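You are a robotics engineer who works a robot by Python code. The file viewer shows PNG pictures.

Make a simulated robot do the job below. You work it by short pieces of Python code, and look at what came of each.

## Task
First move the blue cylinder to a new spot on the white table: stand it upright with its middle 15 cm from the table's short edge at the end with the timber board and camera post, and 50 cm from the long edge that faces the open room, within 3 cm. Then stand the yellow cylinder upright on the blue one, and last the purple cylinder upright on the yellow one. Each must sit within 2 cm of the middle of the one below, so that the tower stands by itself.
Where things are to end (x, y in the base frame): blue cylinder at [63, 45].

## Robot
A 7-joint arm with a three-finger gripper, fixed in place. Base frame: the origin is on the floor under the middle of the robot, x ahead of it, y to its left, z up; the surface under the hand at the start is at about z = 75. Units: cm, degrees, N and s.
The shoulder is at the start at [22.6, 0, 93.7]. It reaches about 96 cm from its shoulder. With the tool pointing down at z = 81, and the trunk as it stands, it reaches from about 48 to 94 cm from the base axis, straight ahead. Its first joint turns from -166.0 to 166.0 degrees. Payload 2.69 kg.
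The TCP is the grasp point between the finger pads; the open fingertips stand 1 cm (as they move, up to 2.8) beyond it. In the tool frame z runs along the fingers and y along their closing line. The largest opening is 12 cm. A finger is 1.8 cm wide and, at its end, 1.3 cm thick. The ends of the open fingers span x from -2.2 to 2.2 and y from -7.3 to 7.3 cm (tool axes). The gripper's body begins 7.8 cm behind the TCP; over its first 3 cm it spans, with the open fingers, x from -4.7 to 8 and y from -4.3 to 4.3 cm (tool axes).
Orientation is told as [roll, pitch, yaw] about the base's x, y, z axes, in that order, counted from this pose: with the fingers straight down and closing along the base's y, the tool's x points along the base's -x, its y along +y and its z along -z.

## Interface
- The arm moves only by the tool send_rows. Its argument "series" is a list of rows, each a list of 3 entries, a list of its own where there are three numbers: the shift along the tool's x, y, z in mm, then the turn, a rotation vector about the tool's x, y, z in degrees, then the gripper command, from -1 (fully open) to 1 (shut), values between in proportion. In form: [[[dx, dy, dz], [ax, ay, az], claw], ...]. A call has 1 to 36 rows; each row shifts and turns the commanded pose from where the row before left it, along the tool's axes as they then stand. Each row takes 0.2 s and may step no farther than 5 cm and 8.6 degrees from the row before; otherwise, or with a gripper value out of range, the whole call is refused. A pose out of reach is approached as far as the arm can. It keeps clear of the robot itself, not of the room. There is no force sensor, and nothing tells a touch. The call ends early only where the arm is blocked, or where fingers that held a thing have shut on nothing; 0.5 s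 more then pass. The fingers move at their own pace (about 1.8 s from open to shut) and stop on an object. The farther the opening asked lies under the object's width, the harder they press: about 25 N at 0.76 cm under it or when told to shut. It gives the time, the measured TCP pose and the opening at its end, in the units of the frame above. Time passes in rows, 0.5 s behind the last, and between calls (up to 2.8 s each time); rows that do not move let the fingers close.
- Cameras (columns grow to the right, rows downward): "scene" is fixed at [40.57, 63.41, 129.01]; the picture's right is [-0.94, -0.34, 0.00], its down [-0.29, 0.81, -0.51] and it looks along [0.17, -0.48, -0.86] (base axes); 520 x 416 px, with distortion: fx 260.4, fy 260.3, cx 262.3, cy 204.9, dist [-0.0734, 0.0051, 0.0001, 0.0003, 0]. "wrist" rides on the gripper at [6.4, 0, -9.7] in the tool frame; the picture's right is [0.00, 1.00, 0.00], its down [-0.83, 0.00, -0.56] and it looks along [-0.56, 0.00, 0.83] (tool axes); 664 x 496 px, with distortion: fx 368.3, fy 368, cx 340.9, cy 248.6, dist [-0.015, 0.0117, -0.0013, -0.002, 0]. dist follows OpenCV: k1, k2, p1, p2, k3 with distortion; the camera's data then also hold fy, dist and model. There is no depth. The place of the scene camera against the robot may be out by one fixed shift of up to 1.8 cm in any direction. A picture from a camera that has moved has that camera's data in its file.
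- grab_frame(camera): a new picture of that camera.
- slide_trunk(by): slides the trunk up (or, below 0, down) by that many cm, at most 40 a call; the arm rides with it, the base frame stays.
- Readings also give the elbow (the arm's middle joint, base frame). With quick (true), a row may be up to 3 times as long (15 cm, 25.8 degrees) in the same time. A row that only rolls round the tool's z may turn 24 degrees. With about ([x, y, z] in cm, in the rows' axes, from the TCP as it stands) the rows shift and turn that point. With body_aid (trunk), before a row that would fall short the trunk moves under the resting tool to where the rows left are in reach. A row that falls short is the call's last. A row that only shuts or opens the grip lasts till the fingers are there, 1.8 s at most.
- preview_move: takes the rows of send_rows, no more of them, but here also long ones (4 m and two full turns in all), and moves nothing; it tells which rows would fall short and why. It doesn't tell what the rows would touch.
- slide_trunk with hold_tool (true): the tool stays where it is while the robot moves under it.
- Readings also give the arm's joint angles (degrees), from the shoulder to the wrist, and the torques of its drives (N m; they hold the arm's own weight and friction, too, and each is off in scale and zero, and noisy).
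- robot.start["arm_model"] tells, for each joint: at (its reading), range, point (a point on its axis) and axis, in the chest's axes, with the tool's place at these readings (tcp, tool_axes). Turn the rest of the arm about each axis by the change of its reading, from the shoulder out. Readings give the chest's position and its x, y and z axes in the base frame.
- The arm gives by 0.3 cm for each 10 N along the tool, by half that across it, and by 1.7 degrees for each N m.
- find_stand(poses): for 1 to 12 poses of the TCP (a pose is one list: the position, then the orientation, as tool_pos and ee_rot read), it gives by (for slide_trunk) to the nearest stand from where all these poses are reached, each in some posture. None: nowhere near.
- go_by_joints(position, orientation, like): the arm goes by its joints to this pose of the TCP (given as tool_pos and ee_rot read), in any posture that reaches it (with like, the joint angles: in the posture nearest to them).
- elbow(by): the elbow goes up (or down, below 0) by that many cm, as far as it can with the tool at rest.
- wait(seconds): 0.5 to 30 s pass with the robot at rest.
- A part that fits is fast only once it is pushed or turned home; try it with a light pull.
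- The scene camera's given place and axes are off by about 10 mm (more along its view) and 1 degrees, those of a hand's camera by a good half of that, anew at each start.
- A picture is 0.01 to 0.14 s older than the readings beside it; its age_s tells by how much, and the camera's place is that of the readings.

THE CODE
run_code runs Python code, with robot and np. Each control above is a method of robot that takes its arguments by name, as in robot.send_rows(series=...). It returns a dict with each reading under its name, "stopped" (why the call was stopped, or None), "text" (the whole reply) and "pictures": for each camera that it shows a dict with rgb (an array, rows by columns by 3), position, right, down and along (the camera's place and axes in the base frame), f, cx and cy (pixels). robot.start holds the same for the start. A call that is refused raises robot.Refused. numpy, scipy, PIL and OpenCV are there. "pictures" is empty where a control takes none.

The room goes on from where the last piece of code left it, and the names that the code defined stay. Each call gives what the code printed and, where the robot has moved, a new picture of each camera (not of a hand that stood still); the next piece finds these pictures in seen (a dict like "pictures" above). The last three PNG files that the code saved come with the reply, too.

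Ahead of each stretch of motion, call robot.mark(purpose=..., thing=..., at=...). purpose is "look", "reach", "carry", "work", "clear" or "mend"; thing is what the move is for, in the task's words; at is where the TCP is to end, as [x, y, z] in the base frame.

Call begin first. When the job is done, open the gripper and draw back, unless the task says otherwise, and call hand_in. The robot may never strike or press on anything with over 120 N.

Request:
begin()

```text
The code runs in /workdir/runs/start0.
clock: 0.0
tool_pos: [59.3, 34.88, 99.69]
ee_rot: [0.0, 0.0, 0.0]
width: 11.98
joint angles: [4.1, 117.1, -74.1, 83.0, -63.7, 107.3, -93.2]
joint torques: [-1.27, 17.67, 7.21, -2.22, 0.26, -0.21, -0.08]
elbow: [54.3, 1.13, 111.05]
trunk travel left (down, up): [-51.4, 9.9]
chest position: [12.59, 0.06, 93.72]
chest axes: [[1.0, -0.0002, 0.0], [0.0002, 1.0, 0.0], [0.0, 0.0, 1.0]]
at 0 s; pictures: scene, wrist
```

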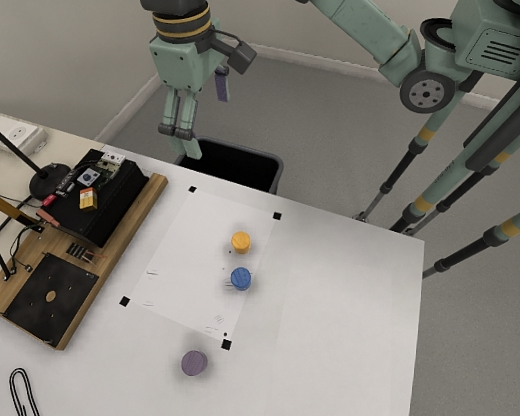

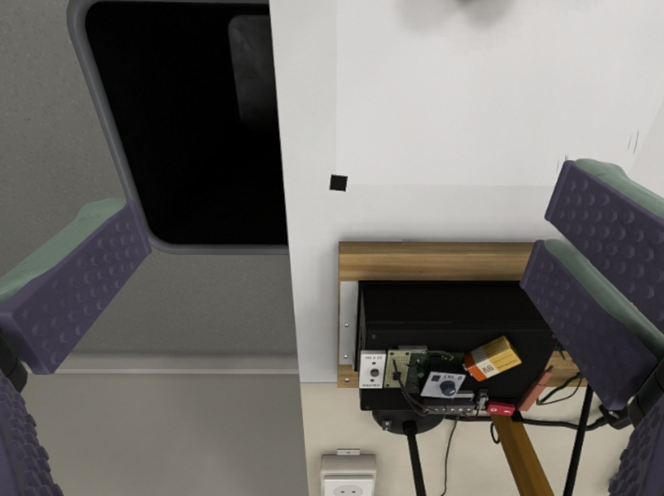

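```python
import cv2, json
from PIL import Image
print({k:v for k,v in robot.start.items() if k!='pictures'})
for c,p in robot.start['pictures'].items():
    print(c,{k:v for k,v in p.items() if k!='rgb'})
s=robot.start['pictures']['scene']
im=Image.fromarray(s['rgb'])
im.resize((1560,1248),Image.LANCZOS).save('scene_big.png')
im.crop((160,215,290,395)).resize((130*7,180*7),Image.BICUBIC).save('crop.png')
Image.fromarray(robot.start['pictures']['wrist']['rgb']).resize((1328,992),Image.LANCZOS).save('wrist_big.png')
```

```text
{'stopped': None, 'text': 'clock: 0.0\ntool_pos: [59.3, 34.88, 99.69]\nee_rot: [0.0, 0.0, 0.0]\nwidth: 11.98\njoint angles: [4.1, 117.1, -74.1, 83.0, -63.7, 107.3, -93.2]\njoint torques: [-1.27, 17.67, 7.21, -2.22, 0.26, -0.21, -0.08]\nelbow: [54.3, 1.13, 111.05]\ntrunk travel left (down, up): [-51.4, 9.9]\nchest position: [12.59, 0.06, 93.72]\nchest axes: [[1.0, -0.0002, 0.0], [0.0002, 1.0, 0.0], [0.0, 0.0, 1.0]]', 'clock': 0.0, 'tool_pos': [59.3, 34.88, 99.69], 'ee_rot': [0.0, 0.0, 0.0], 'width': 11.98, 'joint angles': [4.1, 117.1, -74.1, 83.0, -63.7, 107.3, -93.2], 'joint torques': [-1.27, 17.67, 7.21, -2.22, 0.26, -0.21, -0.08], 'elbow': [54.3, 1.13, 111.05], 'trunk travel left (down, up)': [-51.4, 9.9], 'chest position': [12.59, 0.06, 93.72], 'chest axes': [[1.0, -0.0002, 0.0], [0.0002, 1.0, 0.0], [0.0, 0.0, 1.0]], 'arm_model': {'at': [4.06, 117.11, -74.12, 82.95, -63.73, 107.27, -93.19], 'range': [[-164.0, 164.0], [-66.0, 124.0], [-147.0, 147.0], [2.0, 147.0], [-164.0, 164.0], [-115.0, 115.0], [-172.0, 172.0]], 'point': [[10.0, 0.0, 10.0], [10.0, 0.0, 0.0], [19.59, -0.68, 4.92], [41.77, 1.15, 17.27], [45.51, 11.49, 22.19], [46.81, 34.82, 29.47], [46.81, 34.83, 22.47]], 'axis': [[0.0, 0.0, -1.0], [-0.0708, -0.9975, 0.0], [0.8879, -0.063, 0.4557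], [-0.4566, -0.2419, 0.8561], [0.0531, 0.9532, 0.2977], [-0.9985, 0.0556, 0.0001], [-0.0001, 0.0009, -1.0]], 'slides': [False, False, False, False, False, False, False], 'tcp': [46.81, 34.84, 5.93], 'tool_axes': [[-1.0, -0.0001, 0.0001], [-0.0001, 1.0, 0.0009], [-0.0001, 0.0009, -1.0]]}}
scene {'position': array([ 40.57,  63.41, 129.01]), 'right': array([-0.9418, -0.3363,  0.    ]), 'down': array([-0.2888,  0.8088, -0.5122]), 'along': array([ 0.1722, -0.4824, -0.8589]), 'f': 260.4, 'cx': 262.3, 'cy': 204.9, 'fy': 260.3, 'dist': array([-0.0734,  0.0051,  0.0001,  0.0003,  0.    ]), 'model': 'radial', 'age_s': 0.042}
wrist {'position': array([ 53.11,  34.75, 109.34]), 'right': array([-0.0044,  1.    ,  0.0019]), 'down': array([0.831 , 0.0026, 0.5563]), 'along': array([ 0.5562,  0.0039, -0.831 ]), 'f': 368.3, 'cx': 340.9, 'cy': 248.6, 'fy': 368.0, 'dist': array([-0.015 ,  0.0117, -0.0013, -0.002 ,  0.    ]), 'model': 'radial', 'age_s': 0.034}
at 0 s; pictures: scene_big.png, crop.png, wrist_big.png
```

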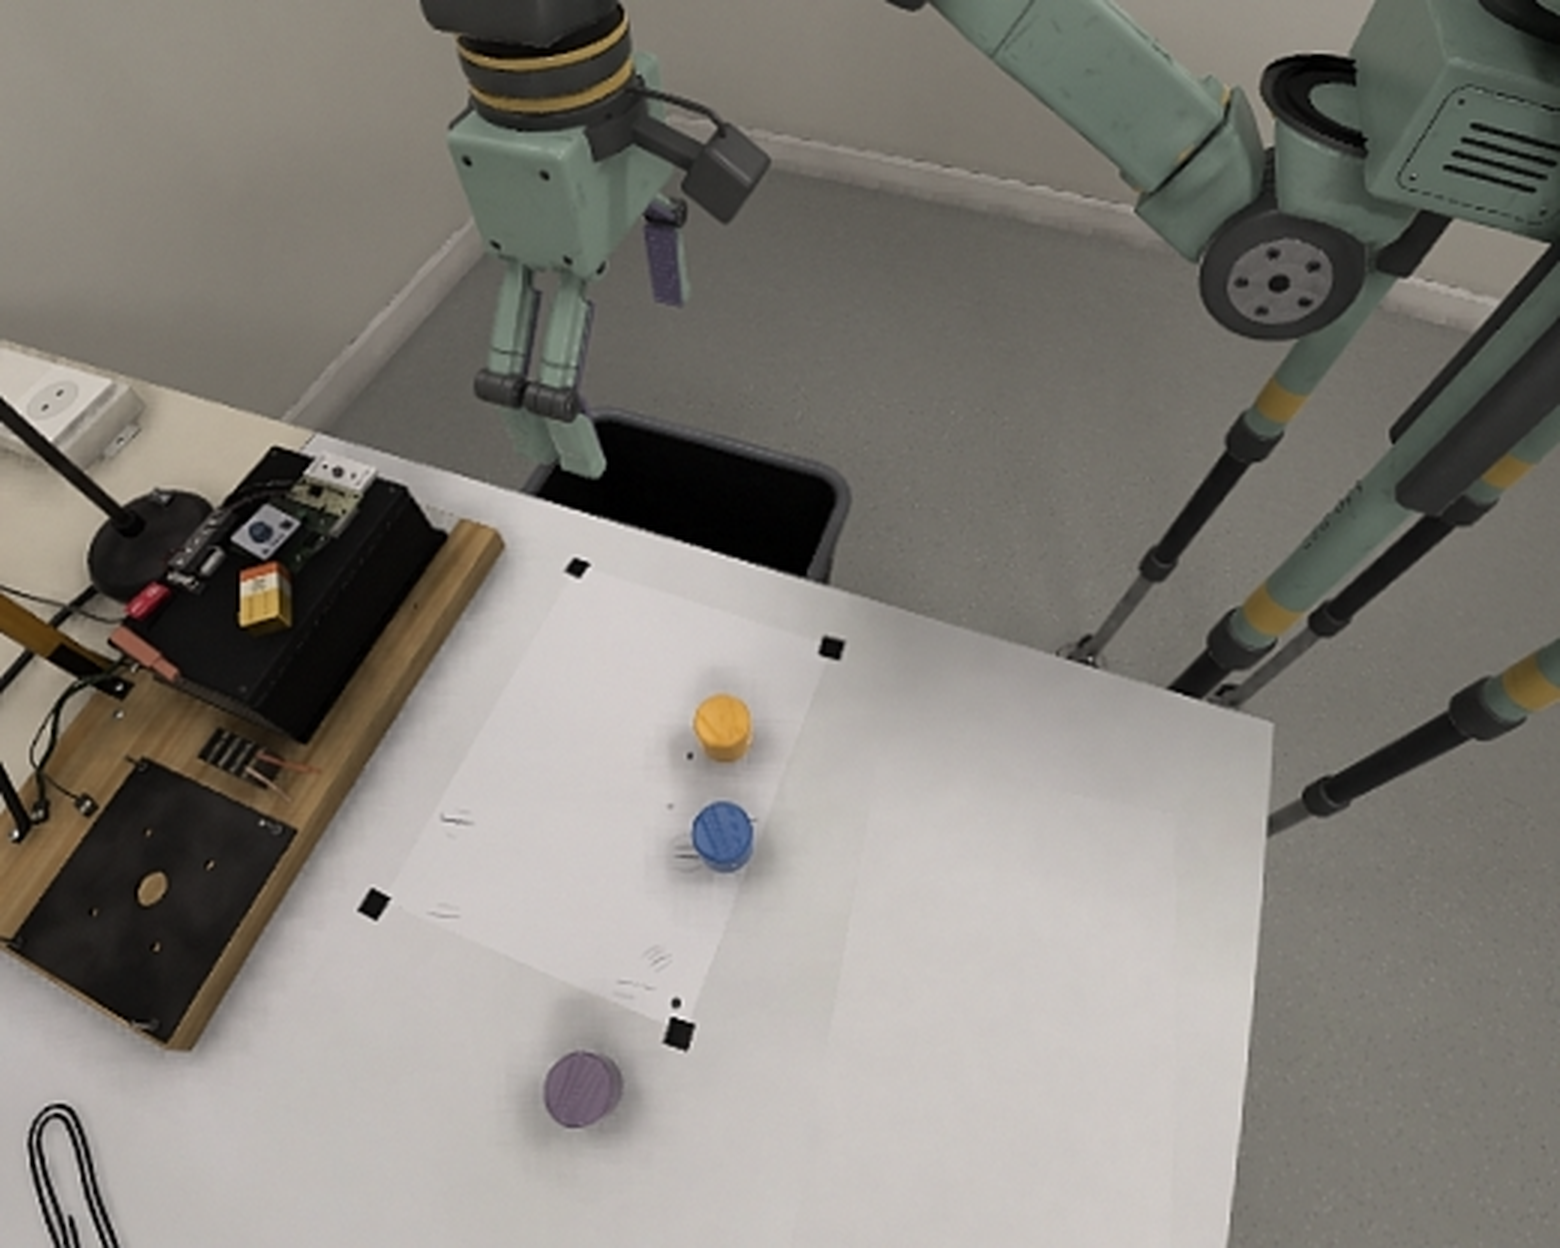

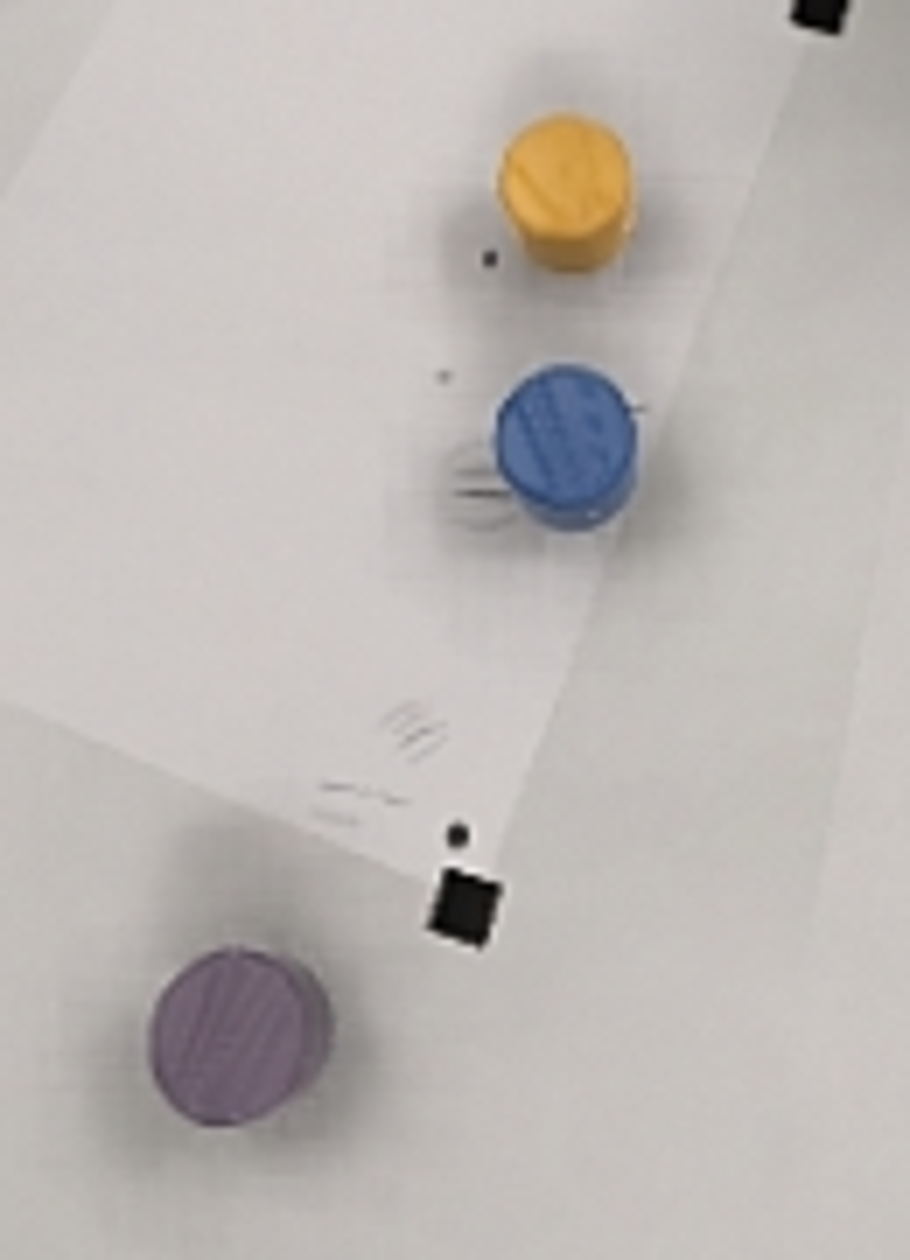

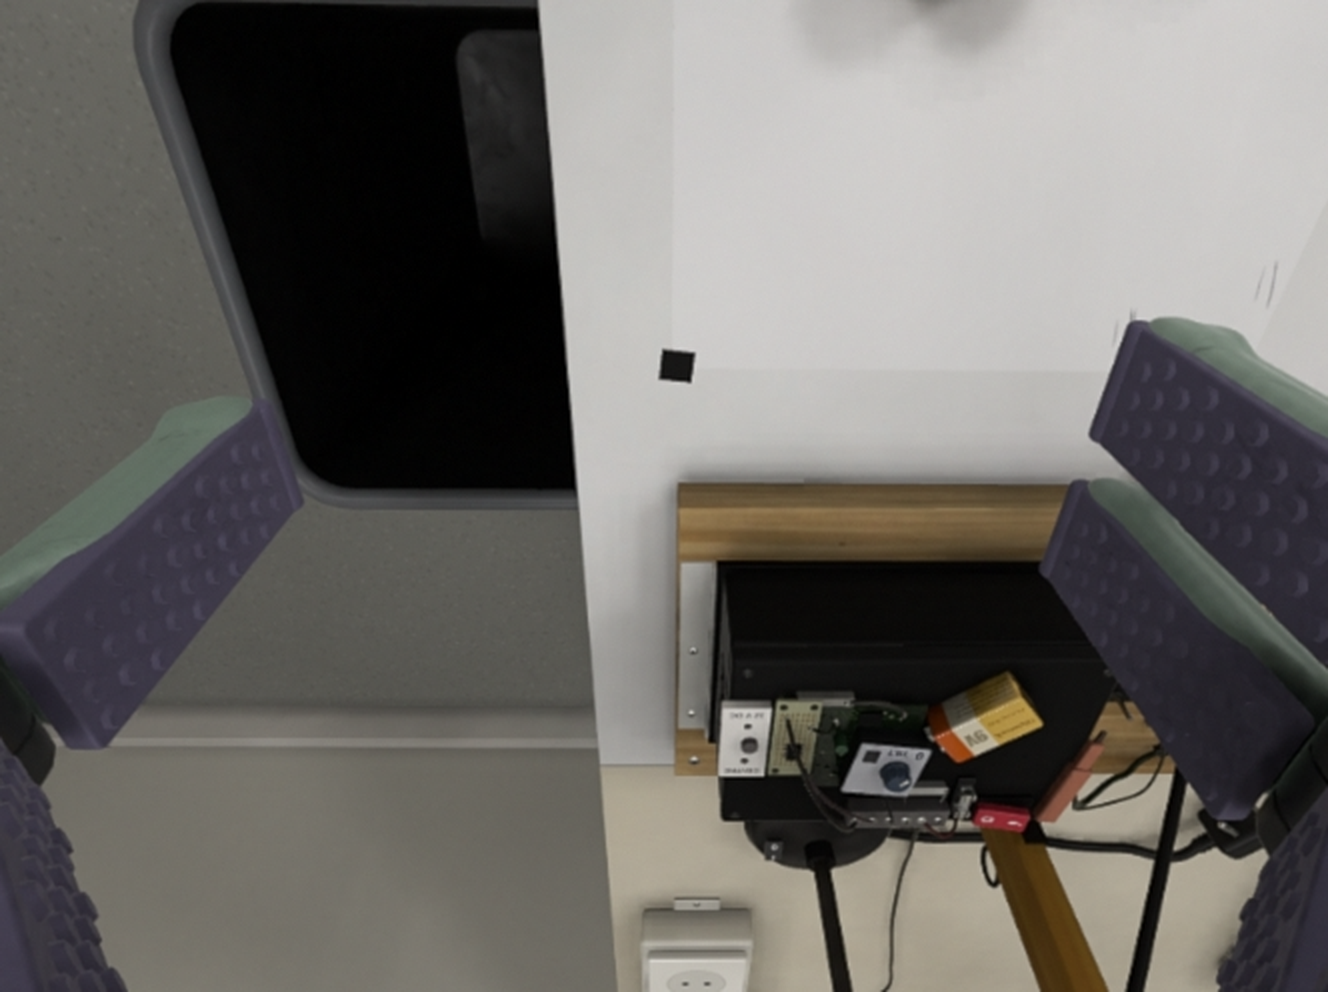

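```python
def K(p): return np.array([[p['f'],0,p['cx']],[0,p['fy'],p['cy']],[0,0,1.]])
def Rm(p): return np.array([p['right'],p['down'],p['along']]).T
def ray(p,u,v):
    n=cv2.undistortPointsIter(np.array([[[u,v]]],float),K(p),np.array(p['dist']),None,None,(3,100,1e-9))[0,0]
    d=Rm(p)@np.array([n[0],n[1],1]); return d/np.linalg.norm(d)
def bp(p,u,v,z):
    d=ray(p,u,v); o=np.array(p['position']); return o+d*(z-o[2])/d[2]
def proj(p,X):
    X=np.atleast_2d(np.array(X,float)); c=(X-np.array(p['position']))@Rm(p)
    return cv2.projectPoints(c,np.zeros(3),np.zeros(3),K(p),np.array(p['dist']))[0][:,0]
def tri(ps):
    A=np.zeros((3,3));b=np.zeros(3)
    for p,u,v in ps:
        d=ray(p,u,v);M=np.eye(3)-np.outer(d,d);A+=M;b+=M@np.array(p['position'])
    X=np.linalg.solve(A,b)
    return X,[np.linalg.norm(np.cross(X-np.array(p['position']),ray(p,u,v))) for p,u,v in ps]
np.set_printoptions(precision=2,suppress=True)
s=robot.start['pictures']['scene'];w=robot.start['pictures']['wrist']
s0,w0=s,w
B=lambda u,v:((u+.5)/3-.5,(v+.5)/3-.5)
W=lambda u,v:((u+.5)/2-.5,(v+.5)/2-.5)
for n,(u,v) in dict(m1=(577,567),m2=(831,647),m3=(374,904),m4=(679,1033),corner=(1273,722),corner_far=(316,435),edge=(1228,1240),boardc=(504,545),boardc2=(190,1050)).items():
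    print(n,bp(s,*B(u,v),75))
for n,(u,v) in dict(m1=(677,366),corner_far=(600,765),edge=(539,0),boardc=(679,484)).items():
    print('w',n,bp(w,*W(u,v),75))
print(tri([(s,*B(577,567)),(w,*W(677,366))]))
print(tri([(s,*B(316,435)),(w,*W(600,765))]))
for n,(u,v) in dict(y=(566,177),b=(566,436),p=(231,1038)).items():
    for z in (78,79,80): print(n,bp(s,160+(u+.5)/7-.5,215+(v+.5)/7-.5,z))
print(proj(s,[63,45,75])*3,proj(w,[63,45,75])*2)
```

```text
m1 [69.71 34.55 75.  ]
m2 [47.24 34.64 75.  ]
m3 [70.16 63.93 75.  ]
m4 [47.62 63.79 75.  ]
corner [13.23 29.51 75.  ]
corner_far [101.39  29.24  75.  ]
edge [13.57 63.9  75.  ]
boardc [76.79 34.62 75.  ]
boardc2 [76.51 76.34 75.  ]
w m1 [68.15 34.61 75.  ]
w corner_far [100.06  28.91  75.  ]
w edge [52.95 29.3  75.  ]
w boardc [75.18 34.72 75.  ]
(array([68.77, 34.73, 75.3 ]), [np.float64(0.6987307472829415), np.float64(0.6987307472829353)])
(array([102.66,  28.52,  73.47]), [np.float64(0.31422428124856244), np.float64(0.31422428124853824)])
y [52.26 44.43 78.  ]
y [52.03 44.8  79.  ]
y [51.8  45.17 80.  ]
b [49.31 51.74 78.  ]
b [49.13 51.97 79.  ]
b [48.96 52.2  80.  ]
p [51.46 68.53 78.  ]
p [51.24 68.43 79.  ]
p [51.03 68.33 80.  ]
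[[590.74 697.39]] [[900.12 263.16]]
at 0 s; pictures: none, as the robot has not moved
```

```python
from scipy.spatial.transform import Rotation as Ro, Slerp
R0=np.diag([-1.,1,-1])
def Rtool(rpy): return Ro.from_euler('xyz',rpy,degrees=True).as_matrix()@R0
def rpy(R): return Ro.from_matrix(R@R0.T).as_euler('xyz',degrees=True)
def show(r): print(r['text'] if isinstance(r,dict) else r)
for poses in ([[48,52,78.3,0,0,-30],[63,45,78.3,0,0,-30],[51,45,78.3,0,0,-30],[63,45,92,0,0,-30]],
              [[50,68.4,78.3,0,0,-30]],[[50,68.4,78.3,0,0,0]],[[50,68.4,78.3,0,0,68]],[[50,67,78.3,0,0,0]],[[50,66,78.3,0,0,0]],
              [[50,68.4,78.3,0,-5,68]],[[50,68.4,78.3,0,-10,68]],[[50,68.4,78.3,0,-10,40]]):
    try: print(poses); show(robot.find_stand(poses=poses))
    except Exception as e: print('ERR',e)
def longrow(p0,R0_,p1,R1,g):
    return [list(R0_.T@(np.array(p1)-np.array(p0))*10),list(Ro.from_matrix(R0_.T@R1).as_rotvec(degrees=True)),g]
p0=np.array(robot.start['tool_pos'])
show(robot.preview_move(series=[longrow(p0,R0,[50,68.4,78.3],Rtool([0,0,0]),-1)]))
```

```text
[[48, 52, 78.3, 0, 0, -30], [63, 45, 78.3, 0, 0, -30], [51, 45, 78.3, 0, 0, -30], [63, 45, 92, 0, 0, -30]]
by: 0.0
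[[50, 68.4, 78.3, 0, 0, -30]]
by: None
[[50, 68.4, 78.3, 0, 0, 0]]
by: None
[[50, 68.4, 78.3, 0, 0, 68]]
by: None
[[50, 67, 78.3, 0, 0, 0]]
by: None
[[50, 66, 78.3, 0, 0, 0]]
by: None
[[50, 68.4, 78.3, 0, -5, 68]]
by: None
[[50, 68.4, 78.3, 0, -10, 68]]
by: None
[[50, 68.4, 78.3, 0, -10, 40]]
by: None
would fall short: row 1 (row 1: the arm is stretched; short by 2.7 cm and 0.0 degrees; no clear posture reaches the last pose from here; it does with the tool turned by [30.0, 0.0, 0.0] degrees about the base axes; with body_aid the robot looks for a place from which the rows are in reach)
at 0 s; pictures: scene, wrist
```

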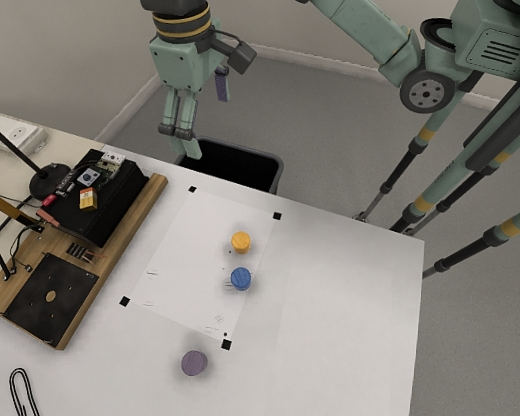

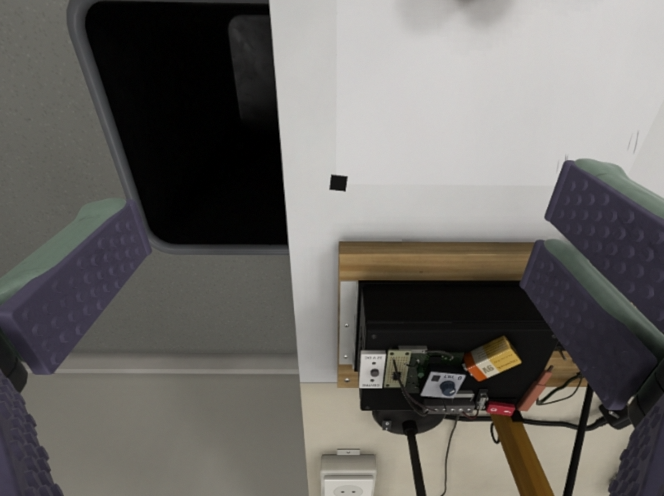

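```python
for yaw in (-112,-100,-90):
  for lean in (10,15,20,25):
    R=Rtool([0,lean,yaw])
    r=robot.find_stand(poses=[[50,68.4,78.3,0,lean,yaw],[50,68.4,90,0,lean,yaw]])
    Rb=Rtool([0,0,-70])
    rows=[longrow(p0,R0,[48,52,88],Rb,-1),longrow([48,52,88],Rb,[48,52,78.3],Rb,-1),longrow([48,52,78.3],Rb,[63,45,78.3],Rb,-1),longrow([63,45,78.3],Rb,[63,45,90],Rb,-1),
          longrow([63,45,90],Rb,[50,68.4,86],R,-1),longrow([50,68.4,86],R,[50,68.4,78.3],R,-1),longrow([50,68.4,78.3],R,[50,68.4,88],R,-1),longrow([50,68.4,88],R,[63,45,90],R,-1)]
    print(yaw,lean,R[:,2],r['text'],'|',robot.preview_move(series=rows)['text'])
```

```text
-112 10 [ 0.07  0.16 -0.98] by: None | every row is in reach
-112 15 [ 0.1   0.24 -0.97] by: None | every row is in reach
-112 20 [ 0.13  0.32 -0.94] by: 0.0 | every row is in reach
-112 25 [ 0.16  0.39 -0.91] by: 0.0 | every row is in reach
-100 10 [ 0.03  0.17 -0.98] by: None | every row is in reach
-100 15 [ 0.04  0.25 -0.97] by: None | every row is in reach
-100 20 [ 0.06  0.34 -0.94] by: 0.0 | every row is in reach
-100 25 [ 0.07  0.42 -0.91] by: 0.0 | every row is in reach
-90 10 [-0.    0.17 -0.98] by: None | every row is in reach
-90 15 [-0.    0.26 -0.97] by: None | every row is in reach
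-90 20 [-0.    0.34 -0.94] by: None | every row is in reach
-90 25 [-0.    0.42 -0.91] by: 0.0 | every row is in reach
at 0 s; pictures: scene, wrist
```

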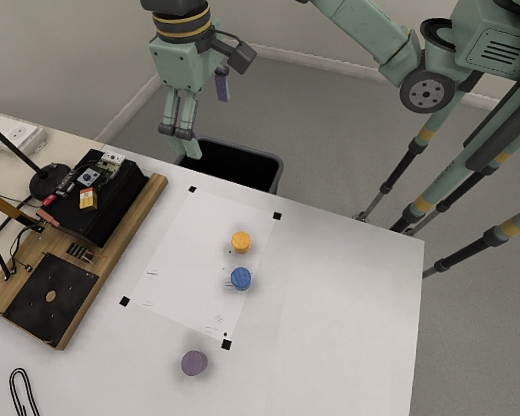

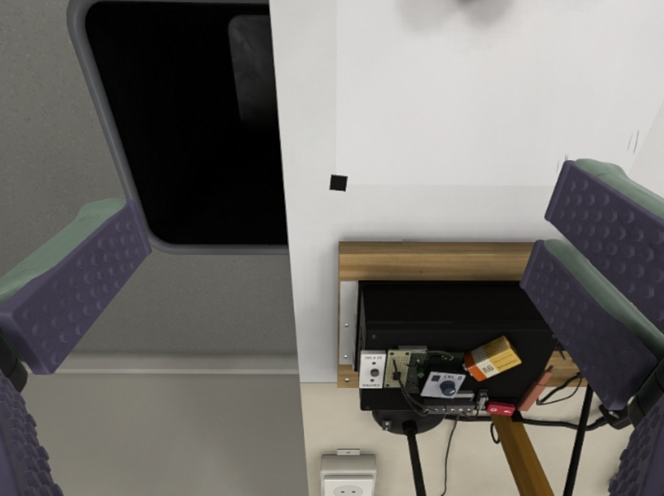

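```python
state=dict(p=np.array(robot.start['tool_pos'],float),R=Rtool(robot.start['ee_rot']),g=-1.0)
def G(wd): return float(np.clip(1-wd/6,-1,1))
def mkpath(pts,rad=3.0):
    pts=[np.array(p,float) for p in pts]; out=[pts[0]]
    for i in range(1,len(pts)-1):
        a,b,c=pts[i-1],pts[i],pts[i+1]
        r=min(rad,np.linalg.norm(a-b)*.5,np.linalg.norm(c-b)*.5)
        s_=b+(a-b)/np.linalg.norm(a-b)*r; e=b+(c-b)/np.linalg.norm(c-b)*r
        for t in np.linspace(0,1,12): out.append((1-t)**2*s_+2*t*(1-t)*b+t*t*e)
    out.append(pts[-1]); out=np.array(out)
    L=np.r_[0,np.cumsum(np.linalg.norm(np.diff(out,axis=0),axis=1))]
    return out,L
def plan(pts,ori=None,g=None,v=14,wv=35,rad=3.0,turn=(0,1),grip=(0,1),nmin=3):
    P,L=mkpath([state['p']]+list(pts),rad)
    Ra=state['R'];Rb=Ra if ori is None else Rtool(ori)
    rv=Ro.from_matrix(Ra.T@Rb).as_rotvec(degrees=True)
    g0=state['g'];g1=g0 if g is None else g
    n=max(nmin,int(np.ceil(L[-1]/v/.2)))
    while True:
        rows=[];p=state['p'];R=Ra
        tt=(np.arange(n)+.5)/n; sp=np.minimum(1,np.minimum(tt,1-tt)/.25); ss=np.cumsum(sp)/sp.sum()
        for s_ in ss:
            q=np.array([np.interp(s_*L[-1],L,P[:,k]) for k in range(3)])
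            f=np.clip((s_-turn[0])/(turn[1]-turn[0]),0,1); fg=np.clip((s_-grip[0])/(grip[1]-grip[0]),0,1)
            Rn=Ra@Ro.from_rotvec(rv*f,degrees=True).as_matrix()
            rr=longrow(p,R,q,Rn,float(g0+(g1-g0)*fg)); rows.append([[float(x) for x in rr[0]],[float(x) for x in rr[1]],rr[2]]);p,R=q,Rn
        if max(np.linalg.norm(r[1]) for r in rows)<8.4 and max(np.linalg.norm(r[0]) for r in rows)<48: break
        n+=1
    return rows,dict(p=p,R=R,g=g1)
def move(pts,**k):
    rows,st=plan(pts,**k)
    assert len(rows)<=36,len(rows)
    t=robot.preview_move(series=rows)['text']
    if 'every row is in reach' not in t: print('NOT MOVED',t); return None
    r=robot.send_rows(series=rows); state.update(st)
    print(len(rows),'rows; cmd',st['p'],rpy(st['R']),'stopped',r['stopped']);print(r['text'])
    global last; last=r
    return r
robot.mark(purpose='reach',thing='blue cylinder',at=[48,52,78.3])
r=move([[48,52.2,86]],ori=[0,0,-75],g=G(8))
```

```text
12 rows; cmd [48.  52.2 86. ] [  0.   0. -75.] stopped None
clock: 2.9
tool_pos: [48.32, 52.27, 85.96]
ee_rot: [-0.1, 0.0, -75.1]
width: 8.07
joint angles: [-23.1, 111.8, -92.6, 78.1, -68.1, 92.1, -3.8]
joint torques: [-0.92, 19.81, 8.15, -1.99, 0.08, -0.28, -0.08]
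elbow: [52.34, 16.56, 107.03]
joints allow a turn about the tool's z of: [180.0, -170.0]
trunk travel left (down, up): [-51.4, 9.9]
chest position: [12.56, -0.04, 93.64]
chest axes: [[1.0, 0.0001, -0.0001], [-0.0001, 1.0, 0.0001], [0.0001, -0.0001, 1.0]]
at 3 s; pictures: scene, wrist
```

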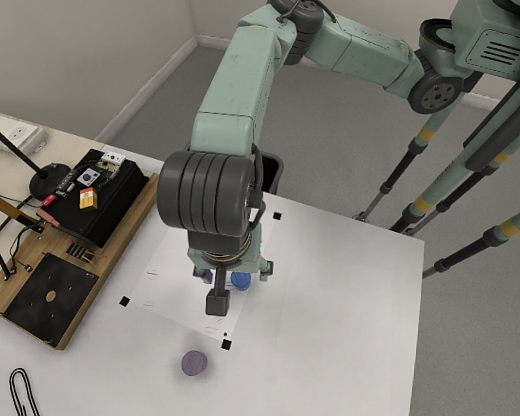

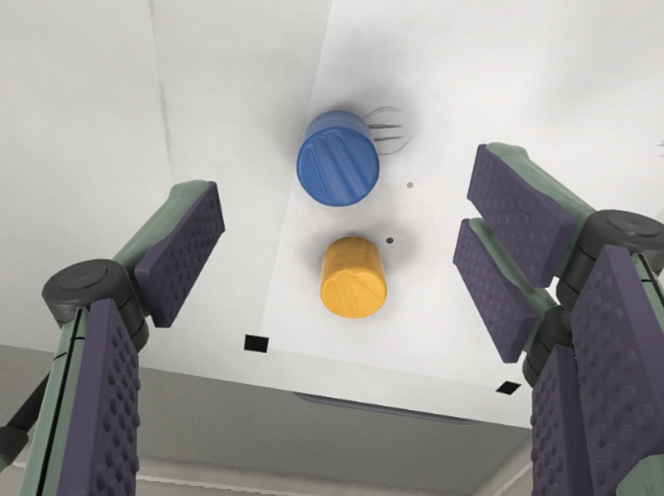

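```python
w1=seen['wrist'];s1=seen['scene']
print({k:v for k,v in w1.items() if k!='rgb'})
def blob(p,u,v,r=16):
    g=p['rgb'].astype(float).mean(2);u0,v0=int(u-r),int(v-r);c=g[v0:v0+2*r+1,u0:u0+2*r+1]
    bg=np.percentile(c,80);lo=c.min();m=c<(bg+lo)/2
    n,lab=cv2.connectedComponents(m.astype(np.uint8));ys,xs=np.nonzero(m);k=lab[ys,xs][np.argmin((ys-r)**2+(xs-r)**2)]
    mm=cv2.dilate((lab==k).astype(np.uint8),np.ones((3,3)))>0
    wt=np.clip((bg-c)/(bg-lo),0,1)*mm;yy,xx=np.mgrid[:c.shape[0],:c.shape[1]]
    return u0+(wt*xx).sum()/wt.sum(),v0+(wt*yy).sum()/wt.sum()
obs=dict(m1=[(s0,*blob(s0,192,189,8)),(w0,*blob(w0,338,183)),(w1,*blob(w1,508,387))],
 m2=[(s0,*blob(s0,277,215,8)),(w1,*blob(w1,256,343,18))],
 d1=[(s0,*blob(s0,230,252,2)),(w1,*blob(w1,390,240,5))],
 d2=[(s0,*blob(s0,223,268,3)),(w1,*blob(w1,410,185,6))])
for n,o in obs.items():
    print(n,[bp(p,u,v,75) for p,u,v in o],tri(o))
print(tri(obs['m1'][1:]))
Image.fromarray(w1['rgb']).crop((270,90,430,330)).resize((160*5,240*5),Image.BICUBIC).save('crop.png')
```

```text
{'position': array([46.72, 58.41, 95.63]), 'right': array([ 0.97,  0.26, -0.  ]), 'down': array([ 0.22, -0.8 ,  0.56]), 'along': array([ 0.15, -0.54, -0.83]), 'f': 368.3, 'cx': 340.9, 'cy': 248.6, 'fy': 368.0, 'dist': array([-0.01,  0.01, -0.  , -0.  ,  0.  ]), 'model': 'radial', 'age_s': 0.037}
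m1 [array([69.71, 34.58, 75.  ]), array([68.13, 34.58, 75.  ]), array([69.06, 34.29, 75.  ])] (array([68.73, 34.72, 75.32]), [np.float64(0.7331461850023676), np.float64(0.6974824760083934), np.float64(0.053997421321914214)])
m2 [array([47.2 , 34.68, 75.  ]), array([46.06, 34.23, 75.  ])] (array([46.56, 35.56, 76.34]), [np.float64(0.4834970435838888), np.float64(0.48349704358389006)])
d1 [array([54.13, 46.67, 75.  ]), array([53.27, 46.54, 75.  ])] (array([53.72, 46.58, 74.96]), [np.float64(0.4308645493948704), np.float64(0.43086454939485996)])
d2 [array([53.92, 50.61, 75.  ]), array([53.13, 50.63, 75.  ])] (array([54.08, 50.  , 73.01]), [np.float64(0.3529359758832864), np.float64(0.3529359758832957)])
(array([68.27, 34.73, 75.38]), [np.float64(0.31424601977498157), np.float64(0.31424601977499267)])
at 3 s; pictures: crop.png
```

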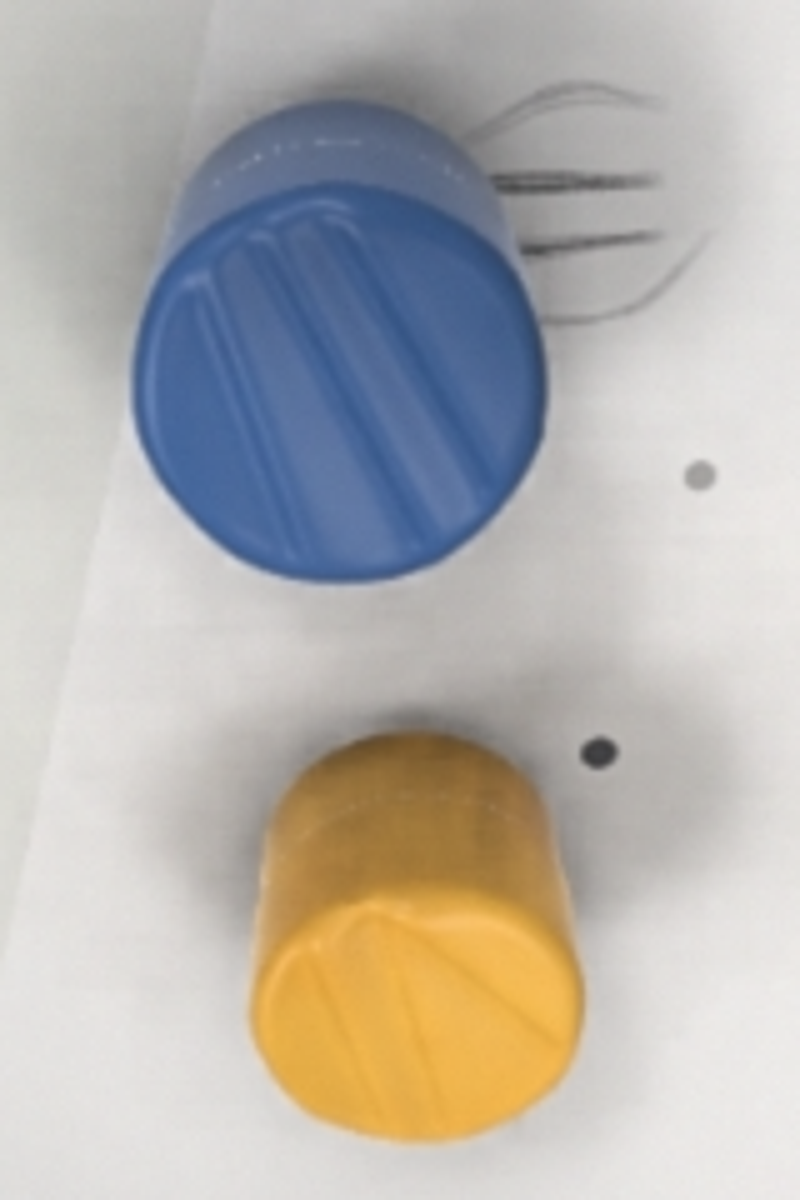

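```python
from scipy.optimize import least_squares
from scipy.spatial import ConvexHull
def mask(p,col,seed,smin=None):
    h=cv2.cvtColor(p['rgb'],cv2.COLOR_RGB2HSV).astype(int)
    lo,hi,sm=dict(b=(100,118,55),y=(12,30,80),p=(128,170,28))[col]
    m=((h[...,0]>=lo)&(h[...,0]<=hi)&(h[...,1]>(smin or sm))).astype(np.uint8)
    m=cv2.morphologyEx(m,cv2.MORPH_CLOSE,np.ones((3,3)))
    n,lab=cv2.connectedComponents(m);return (lab==lab[seed[1],seed[0]]).astype(np.uint8)
def contour(m): return max(cv2.findContours(m,cv2.RETR_EXTERNAL,cv2.CHAIN_APPROX_NONE)[0],key=len)[:,0].astype(float)
th=np.linspace(0,2*np.pi,72,endpoint=False)
def ring(x,y,r,z): return np.c_[x+r*np.cos(th),y+r*np.sin(th),np.full(len(th),z)]
def sil(p,x,y,r,z0,z1,C,b=.12):
    P=proj(p,np.r_[ring(x,y,r-b,z0),ring(x,y,r,z0+b),ring(x,y,r,z1-b),ring(x,y,r-b,z1)]);E=ConvexHull(P).equations
    return (C@E[:,:2].T+E[:,2]).max(1)+.5
def fit(p,C,x0,z0=75):
    f=least_squares(lambda a:sil(p,a[0],a[1],a[2],z0,z0+a[3],C),x0,loss='soft_l1');return f.x,np.sqrt(np.mean(f.fun**2))
Cb1=contour(mask(w1,'b',(338,165)));Cy1=contour(mask(w1,'y',(352,290)))
for z0 in (74.5,75,75.5):
    print(z0,fit(w1,Cb1,[48,52,2,4],z0),fit(w1,Cy1,[51,45,2,4],z0))
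Cb0=contour(mask(s0,'b',(240,277)));Cy0=contour(mask(s0,'y',(240,240)));Cp0=contour(mask(s0,'p',(193,363)))
print(fit(s0,Cb0,[48,52,2,4]),fit(s0,Cy0,[51,45,2,4]),fit(s0,Cp0,[51,68,2,4]))
# fingers in tool frame as seen by the camera
Rt=Rtool(last['ee_rot']);pt=np.array(last['tool_pos'])
print('cam in tool',Rt.T@(w1['position']-pt),(Rt.T@Rm(w1)).round(4).tolist())
def toolhit(p,pt,Rt,u,v,ax,val):
    o=Rt.T@(p['position']-pt);d=Rt.T@ray(p,u,v);return o+d*(val-o[ax])/d[ax]
for (u,v),y in [((216,183),-4.03),((225,230),-4.03),((478,145),4.03),((468,197),4.03),((462,220),4.03),((453,262),4.03)]:
    print(toolhit(w1,pt,Rt,u,v,1,y))
```

```text
74.5 (array([48.39, 51.56,  2.06,  3.62]), np.float64(1.2470461661523358)) (array([51.41, 44.01,  2.05,  3.83]), np.float64(0.48559688210287216))
75 (array([48.35, 51.72,  2.02,  3.54]), np.float64(1.2470462312611585)) (array([51.3 , 44.35,  2.  ,  3.74]), np.float64(0.4855968820313456))
75.5 (array([48.31, 51.89,  1.97,  3.46]), np.float64(1.2470462935576674)) (array([51.19, 44.69,  1.95,  3.66]), np.float64(0.48559688181042715))
(array([49.42, 51.63,  1.97,  2.76]), np.float64(0.29810451648598707)) (array([52.29, 44.45,  1.99,  3.37]), np.float64(0.34996005662038504)) (array([52.  , 68.75,  1.98,  0.9 ]), np.float64(0.3398244522735578))
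cam in tool [ 6.34  0.02 -9.67] [[0.0046, -0.8304, -0.5572], [1.0, 0.0028, 0.0039], [-0.0017, -0.5571, 0.8304]]
[ 1.39 -4.03  1.55]
[-0.38 -4.03  1.51]
[2.93 4.03 0.84]
[1.31 4.03 0.75]
[0.44 4.03 0.84]
[-1.26  4.03  0.83]
at 3 s; pictures: none, as the robot has not moved
```

```python
from PIL import ImageDraw
def zoom(p,box,k,grid=10):
    im=Image.fromarray(p['rgb']).crop(box).resize(((box[2]-box[0])*k,(box[3]-box[1])*k),Image.BICUBIC);d=ImageDraw.Draw(im)
    if grid:
      for u in range((box[0]//grid+1)*grid,box[2],grid):
        d.text(((u-box[0]+.5)*k-8,0),str(u),fill='red')
        for v in range((box[1]//grid+1)*grid,box[3],grid):
            x,y=(u-box[0]+.5)*k,(v-box[1]+.5)*k;d.ellipse((x-1,y-1,x+1,y+1),fill='red')
      for v in range((box[1]//grid+1)*grid,box[3],grid): d.text((0,(v-box[1]+.5)*k-5),str(v),fill='red')
    return im
def side(ims,fn):
    o=Image.new('RGB',(sum(i.width for i in ims),max(i.height for i in ims)));x=0
    for i in ims:o.paste(i,(x,0));x+=i.width
    o.save(fn)
side([zoom(w0,(100,150,170,300),7),zoom(w0,(505,150,605,300),7)],'a.png')
side([zoom(w1,(175,130,245,280),7),zoom(w1,(435,130,535,280),7)],'b.png')
```

```text
at 3 s; pictures: a.png, b.png
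```

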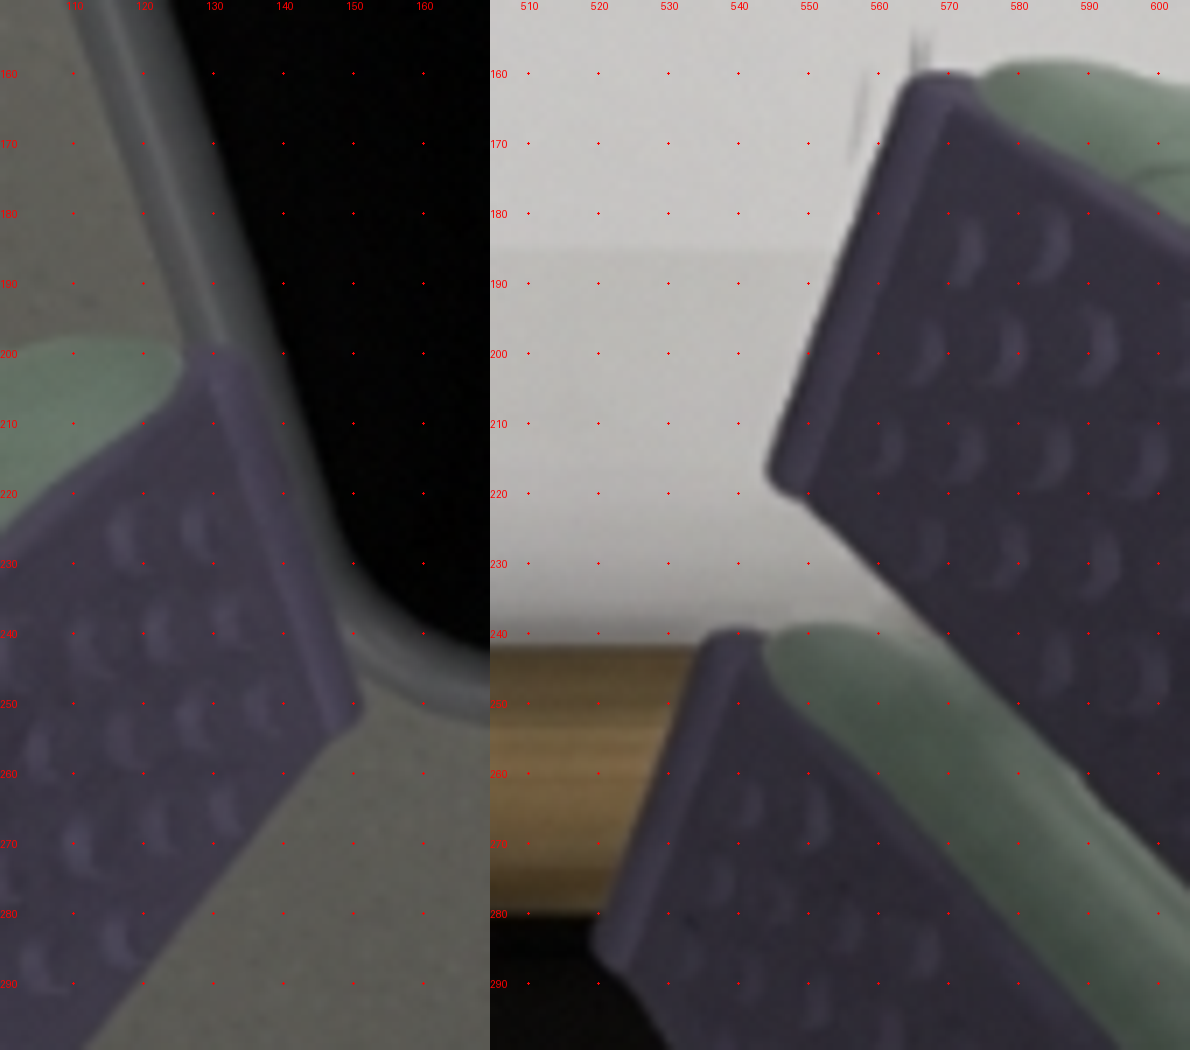

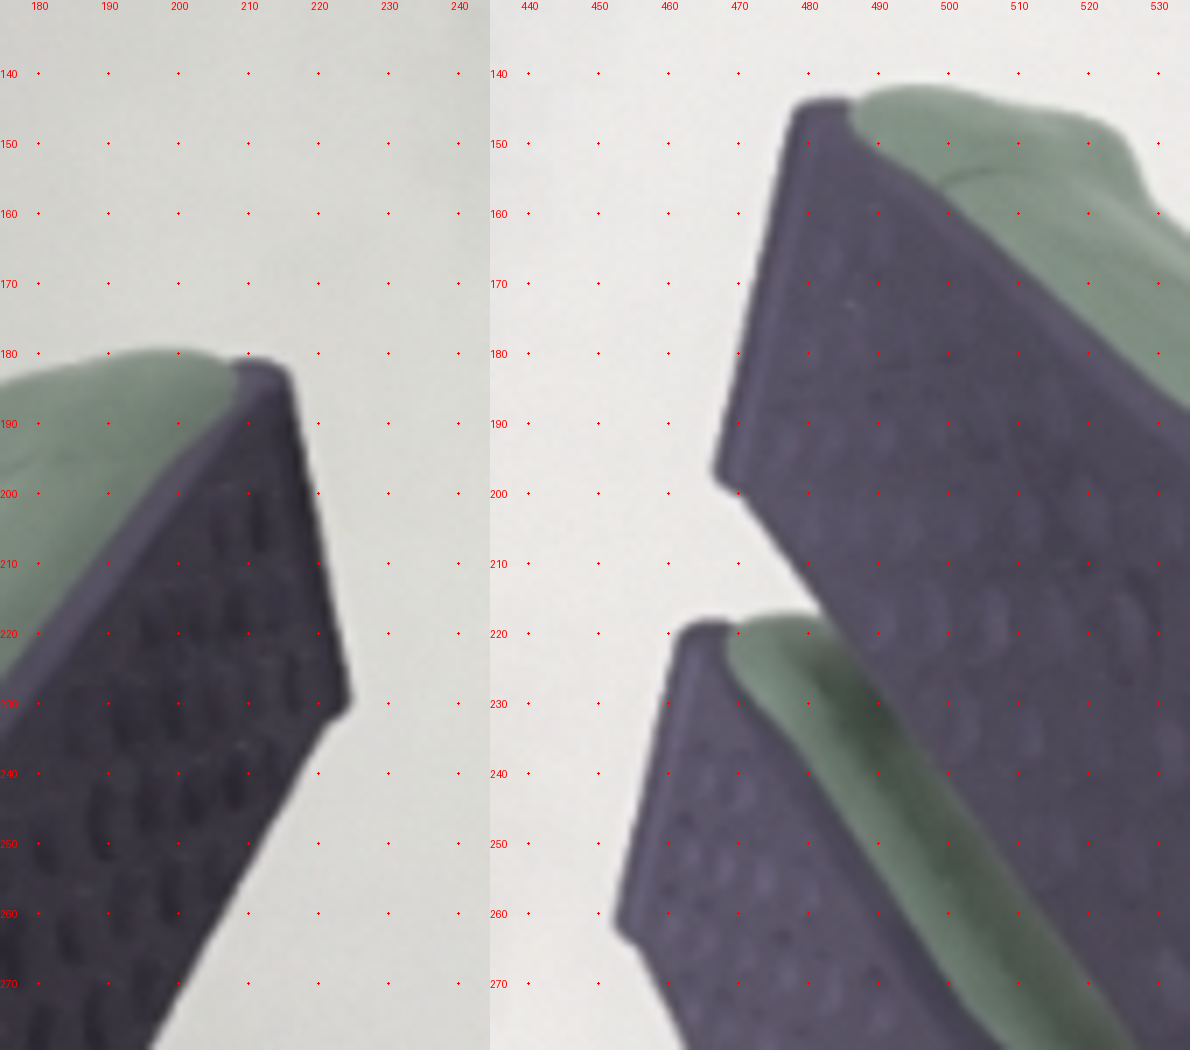

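```python
Rct=Rt.T@Rm(w1); U,_,Vt=np.linalg.svd(Rct);Rct=U@Vt
print('cam in tool w0',R0.T@(w0['position']-p0),(R0.T@Rm(w0)).round(4).tolist())
pct=(Rt.T@(w1['position']-pt)+R0.T@(w0['position']-p0))/2
def corr(p,a):
    q=dict(p);R=Rm(p);q['position']=np.array(p['position'])+R@a[:3];R=R@Ro.from_rotvec(a[3:6],degrees=True).as_matrix()
    q['right'],q['down'],q['along']=R.T;return q
wt=dict(w1);wt['position']=pct;wt['right'],wt['down'],wt['along']=Rct.T
fx=np.array([.85,-.85,2.15,.45,-.45,-2.15]);fs=np.array([-1,-1,1,1,1,1])
F=[(11.98,np.array([(134,199.5),(151.5,251.5),(564,160.5),(543.7,218),(535,240),(519,285.5)])),
   (8.07,np.array([(215.7,181.5),(224.8,230.5),(478,144.3),(466.3,198),(461.5,219),(452.3,262.5)]))]
def res(a):
    aw,as_,zt=a[:6],a[6:12],a[12];r=[]
    r+=list(aw[:3]/[.4,.4,.7])+list(aw[3:]/.4)+list(as_[:3]/[1.1,1.1,1.4])+list(as_[3:]/.7)+[(zt-75)/.4,(a[13]-.95)/.12,a[15]/.1]
    c=corr(wt,aw)
    for (wd,uv),z in zip(F,a[13:15]):
        r+=list(((proj(c,np.c_[fx,fs*(wd/2+a[15]),np.full(6,z)])-uv)/1.5).ravel())
    for i,(n,o) in enumerate(obs.items()):
        X=[a[16+2*i],a[17+2*i],zt]
        for p,u,v in o:
            isw=p['f']>300
            r+=list((proj(corr(p,aw if isw else as_),X)[0]-[u,v])/(1.5 if isw else .5))
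    return np.array(r)
def calib():
    global aw,as_,ZT
    a0=np.r_[np.zeros(12),75,1,1.9,0,np.concatenate([bp(*o[-1],75)[:2] for o in obs.values()])]
    f=least_squares(res,a0);sd=np.sqrt(np.diag(np.linalg.inv(f.jac.T@f.jac)))
    print(f.x[:16],'\nsd',sd[:16],'rms',np.sqrt(np.mean(f.fun**2)),'max',np.abs(f.fun).max());print(dict(zip(obs,f.x[16:].reshape(-1,2))))
    aw,as_,ZT=f.x[:6],f.x[6:12],f.x[12]
calib();print(corr(wt,aw)['position'])
print(fit(corr(w1,aw),Cb1,[48,52,2,4],ZT),fit(corr(w1,aw),Cy1,[51,45,2,4],ZT))
sc=corr(s0,as_)
print(fit(sc,Cb0,[48,52,2,4],ZT),fit(sc,Cy0,[51,45,2,4],ZT),fit(sc,Cp0,[51,68,2,4],ZT))
print(bp(sc,*B(1273,722),ZT),bp(sc,*B(1228,1240),ZT),bp(sc,*B(316,435),ZT))
def overlay(p,cyls,box,k):
    im=zoom(p,box,k,0);d=ImageDraw.Draw(im)
    for x,y,r,z0,z1 in cyls:
        for z in (z0,z1):
            P=(proj(p,ring(x,y,r,z))-box[:2]+.5)*k;d.line([tuple(q) for q in np.r_[P,P[:1]]],fill='red')
    return im
fb=fit(corr(w1,aw),Cb1,[48,52,2,4],ZT)[0];fy=fit(corr(w1,aw),Cy1,[51,45,2,4],ZT)[0]
overlay(corr(w1,aw),[(*f[:3],ZT,ZT+f[3]) for f in (fb,fy)],(270,90,430,330),5).save('a.png')
```

```text
cam in tool w0 [ 6.19 -0.13 -9.65] [[0.0044, -0.831, -0.5562], [1.0, 0.0026, 0.0039], [-0.0019, -0.5563, 0.831]]
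[-0.08 -0.08  1.23 -0.1   0.2  -0.2   0.53  0.13  0.88 -0.2   0.33 -0.15
 74.83  0.89  2.17 -0.04] 
sd [0.08 0.09 0.12 0.29 0.31 0.14 0.55 0.61 0.54 0.56 0.53 0.43 0.23 0.11
 0.13 0.04] rms 0.5277516443879929 max 1.762219921779378
{'m1': array([68.44, 34.63]), 'm2': array([46.33, 34.61]), 'd1': array([53.17, 46.44]), 'd2': array([52.99, 50.34])}
[ 5.64 -0.13 -8.59]
(array([48.42, 51.36,  1.93,  3.38]), np.float64(1.247514175393468)) (array([51.28, 44.32,  1.92,  3.59]), np.float64(0.48622550729691866))
(array([48.54, 51.34,  1.95,  2.73]), np.float64(0.30154167418983496)) (array([51.37, 44.27,  1.96,  3.34]), np.float64(0.3550661395203829)) (array([51.1 , 68.23,  1.95,  0.88]), np.float64(0.3402800763288947))
[12.7  29.4  74.83] [13.04 63.48 74.83] [99.36 29.46 74.83]
at 3 s; pictures: a.png
```

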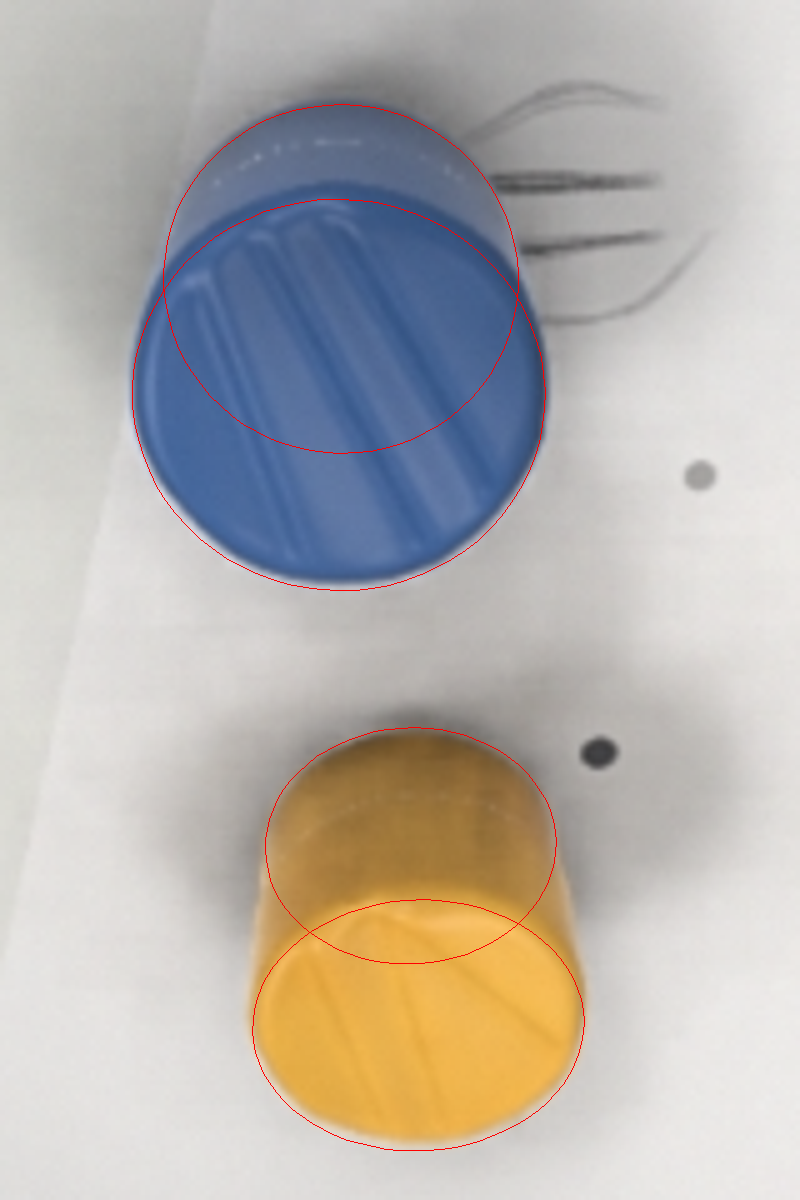

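```python
state['p']=np.array([48.2,52.25,85.97])
robot.mark(purpose='reach',thing='blue cylinder',at=[48.4,51.4,78.4])
r=move([[48.4,51.4,78.4]],g=G(7),v=8)
```

```text
5 rows; cmd [48.4 51.4 78.4] [  0.   0. -75.] stopped None
clock: 4.3
tool_pos: [48.3, 51.34, 78.42]
ee_rot: [-0.1, -0.1, -75.1]
width: 7.09
joint angles: [-20.9, 106.9, -96.5, 84.5, -72.5, 85.5, -1.2]
joint torques: [-1.86, 20.1, 8.56, -2.17, 0.18, -0.15, -0.04]
elbow: [53.77, 15.66, 103.65]
joints allow a turn about the tool's z of: [180.0, -170.0]
trunk travel left (down, up): [-51.4, 9.9]
chest position: [12.56, -0.04, 93.64]
chest axes: [[1.0, 0.0, 0.0], [0.0, 1.0, -0.0001], [0.0, 0.0001, 1.0]]
at 4 s; pictures: scene, wrist
```

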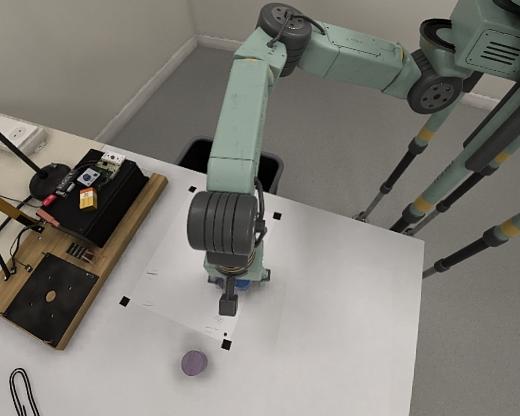

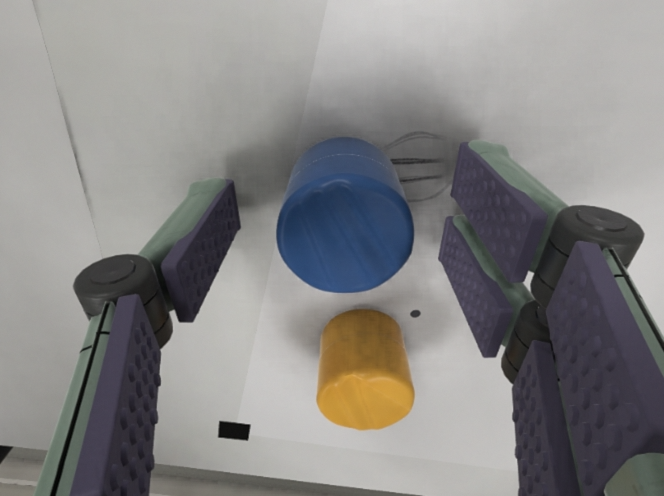

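```python
w2=seen['wrist']
print('tcp from cam',w2['position']-Rm(w2)@Rct.T@pct, w1['position']-Rm(w1)@Rct.T@pct)
obs['m2'].append((w2,*blob(w2,234,430,22)));obs['d1'].append((w2,*blob(w2,415,314,8)))
calib()
Cb2=contour(mask(w2,'b',(345,230),45));Cy2=contour(mask(w2,'y',(365,390)))
print(fit(corr(w2,aw),Cb2,[48,52,2,4],ZT),fit(corr(w2,aw),Cy2,[51,45,2,4],ZT))
print(fit(corr(w1,aw),Cb1,[48,52,2,4],ZT),fit(corr(w1,aw),Cy1,[51,45,2,4],ZT))
```

```text
tcp from cam [48.35 51.43 78.25] [48.37 52.36 85.97]
[-0.05 -0.05  1.21  0.01  0.08 -0.22  0.52  0.1   0.81 -0.24  0.38 -0.12
 74.69  0.88  2.16 -0.03] 
sd [0.07 0.08 0.12 0.27 0.26 0.14 0.55 0.61 0.52 0.56 0.53 0.42 0.18 0.11
 0.13 0.04] rms 0.5267666168503176 max 1.7319227132682147
{'m1': array([68.47, 34.56]), 'm2': array([46.27, 34.53]), 'd1': array([53.16, 46.42]), 'd2': array([53.  , 50.31])}
(array([48.39, 51.47,  1.93,  3.55]), np.float64(1.1540063252531962)) (array([51.24, 44.36,  1.92,  3.58]), np.float64(0.5751333386923422))
(array([48.42, 51.34,  1.94,  3.42]), np.float64(1.251686925425604)) (array([51.29, 44.24,  1.93,  3.62]), np.float64(0.48735264538209366))
at 4 s; pictures: none, as the robot has not moved
```

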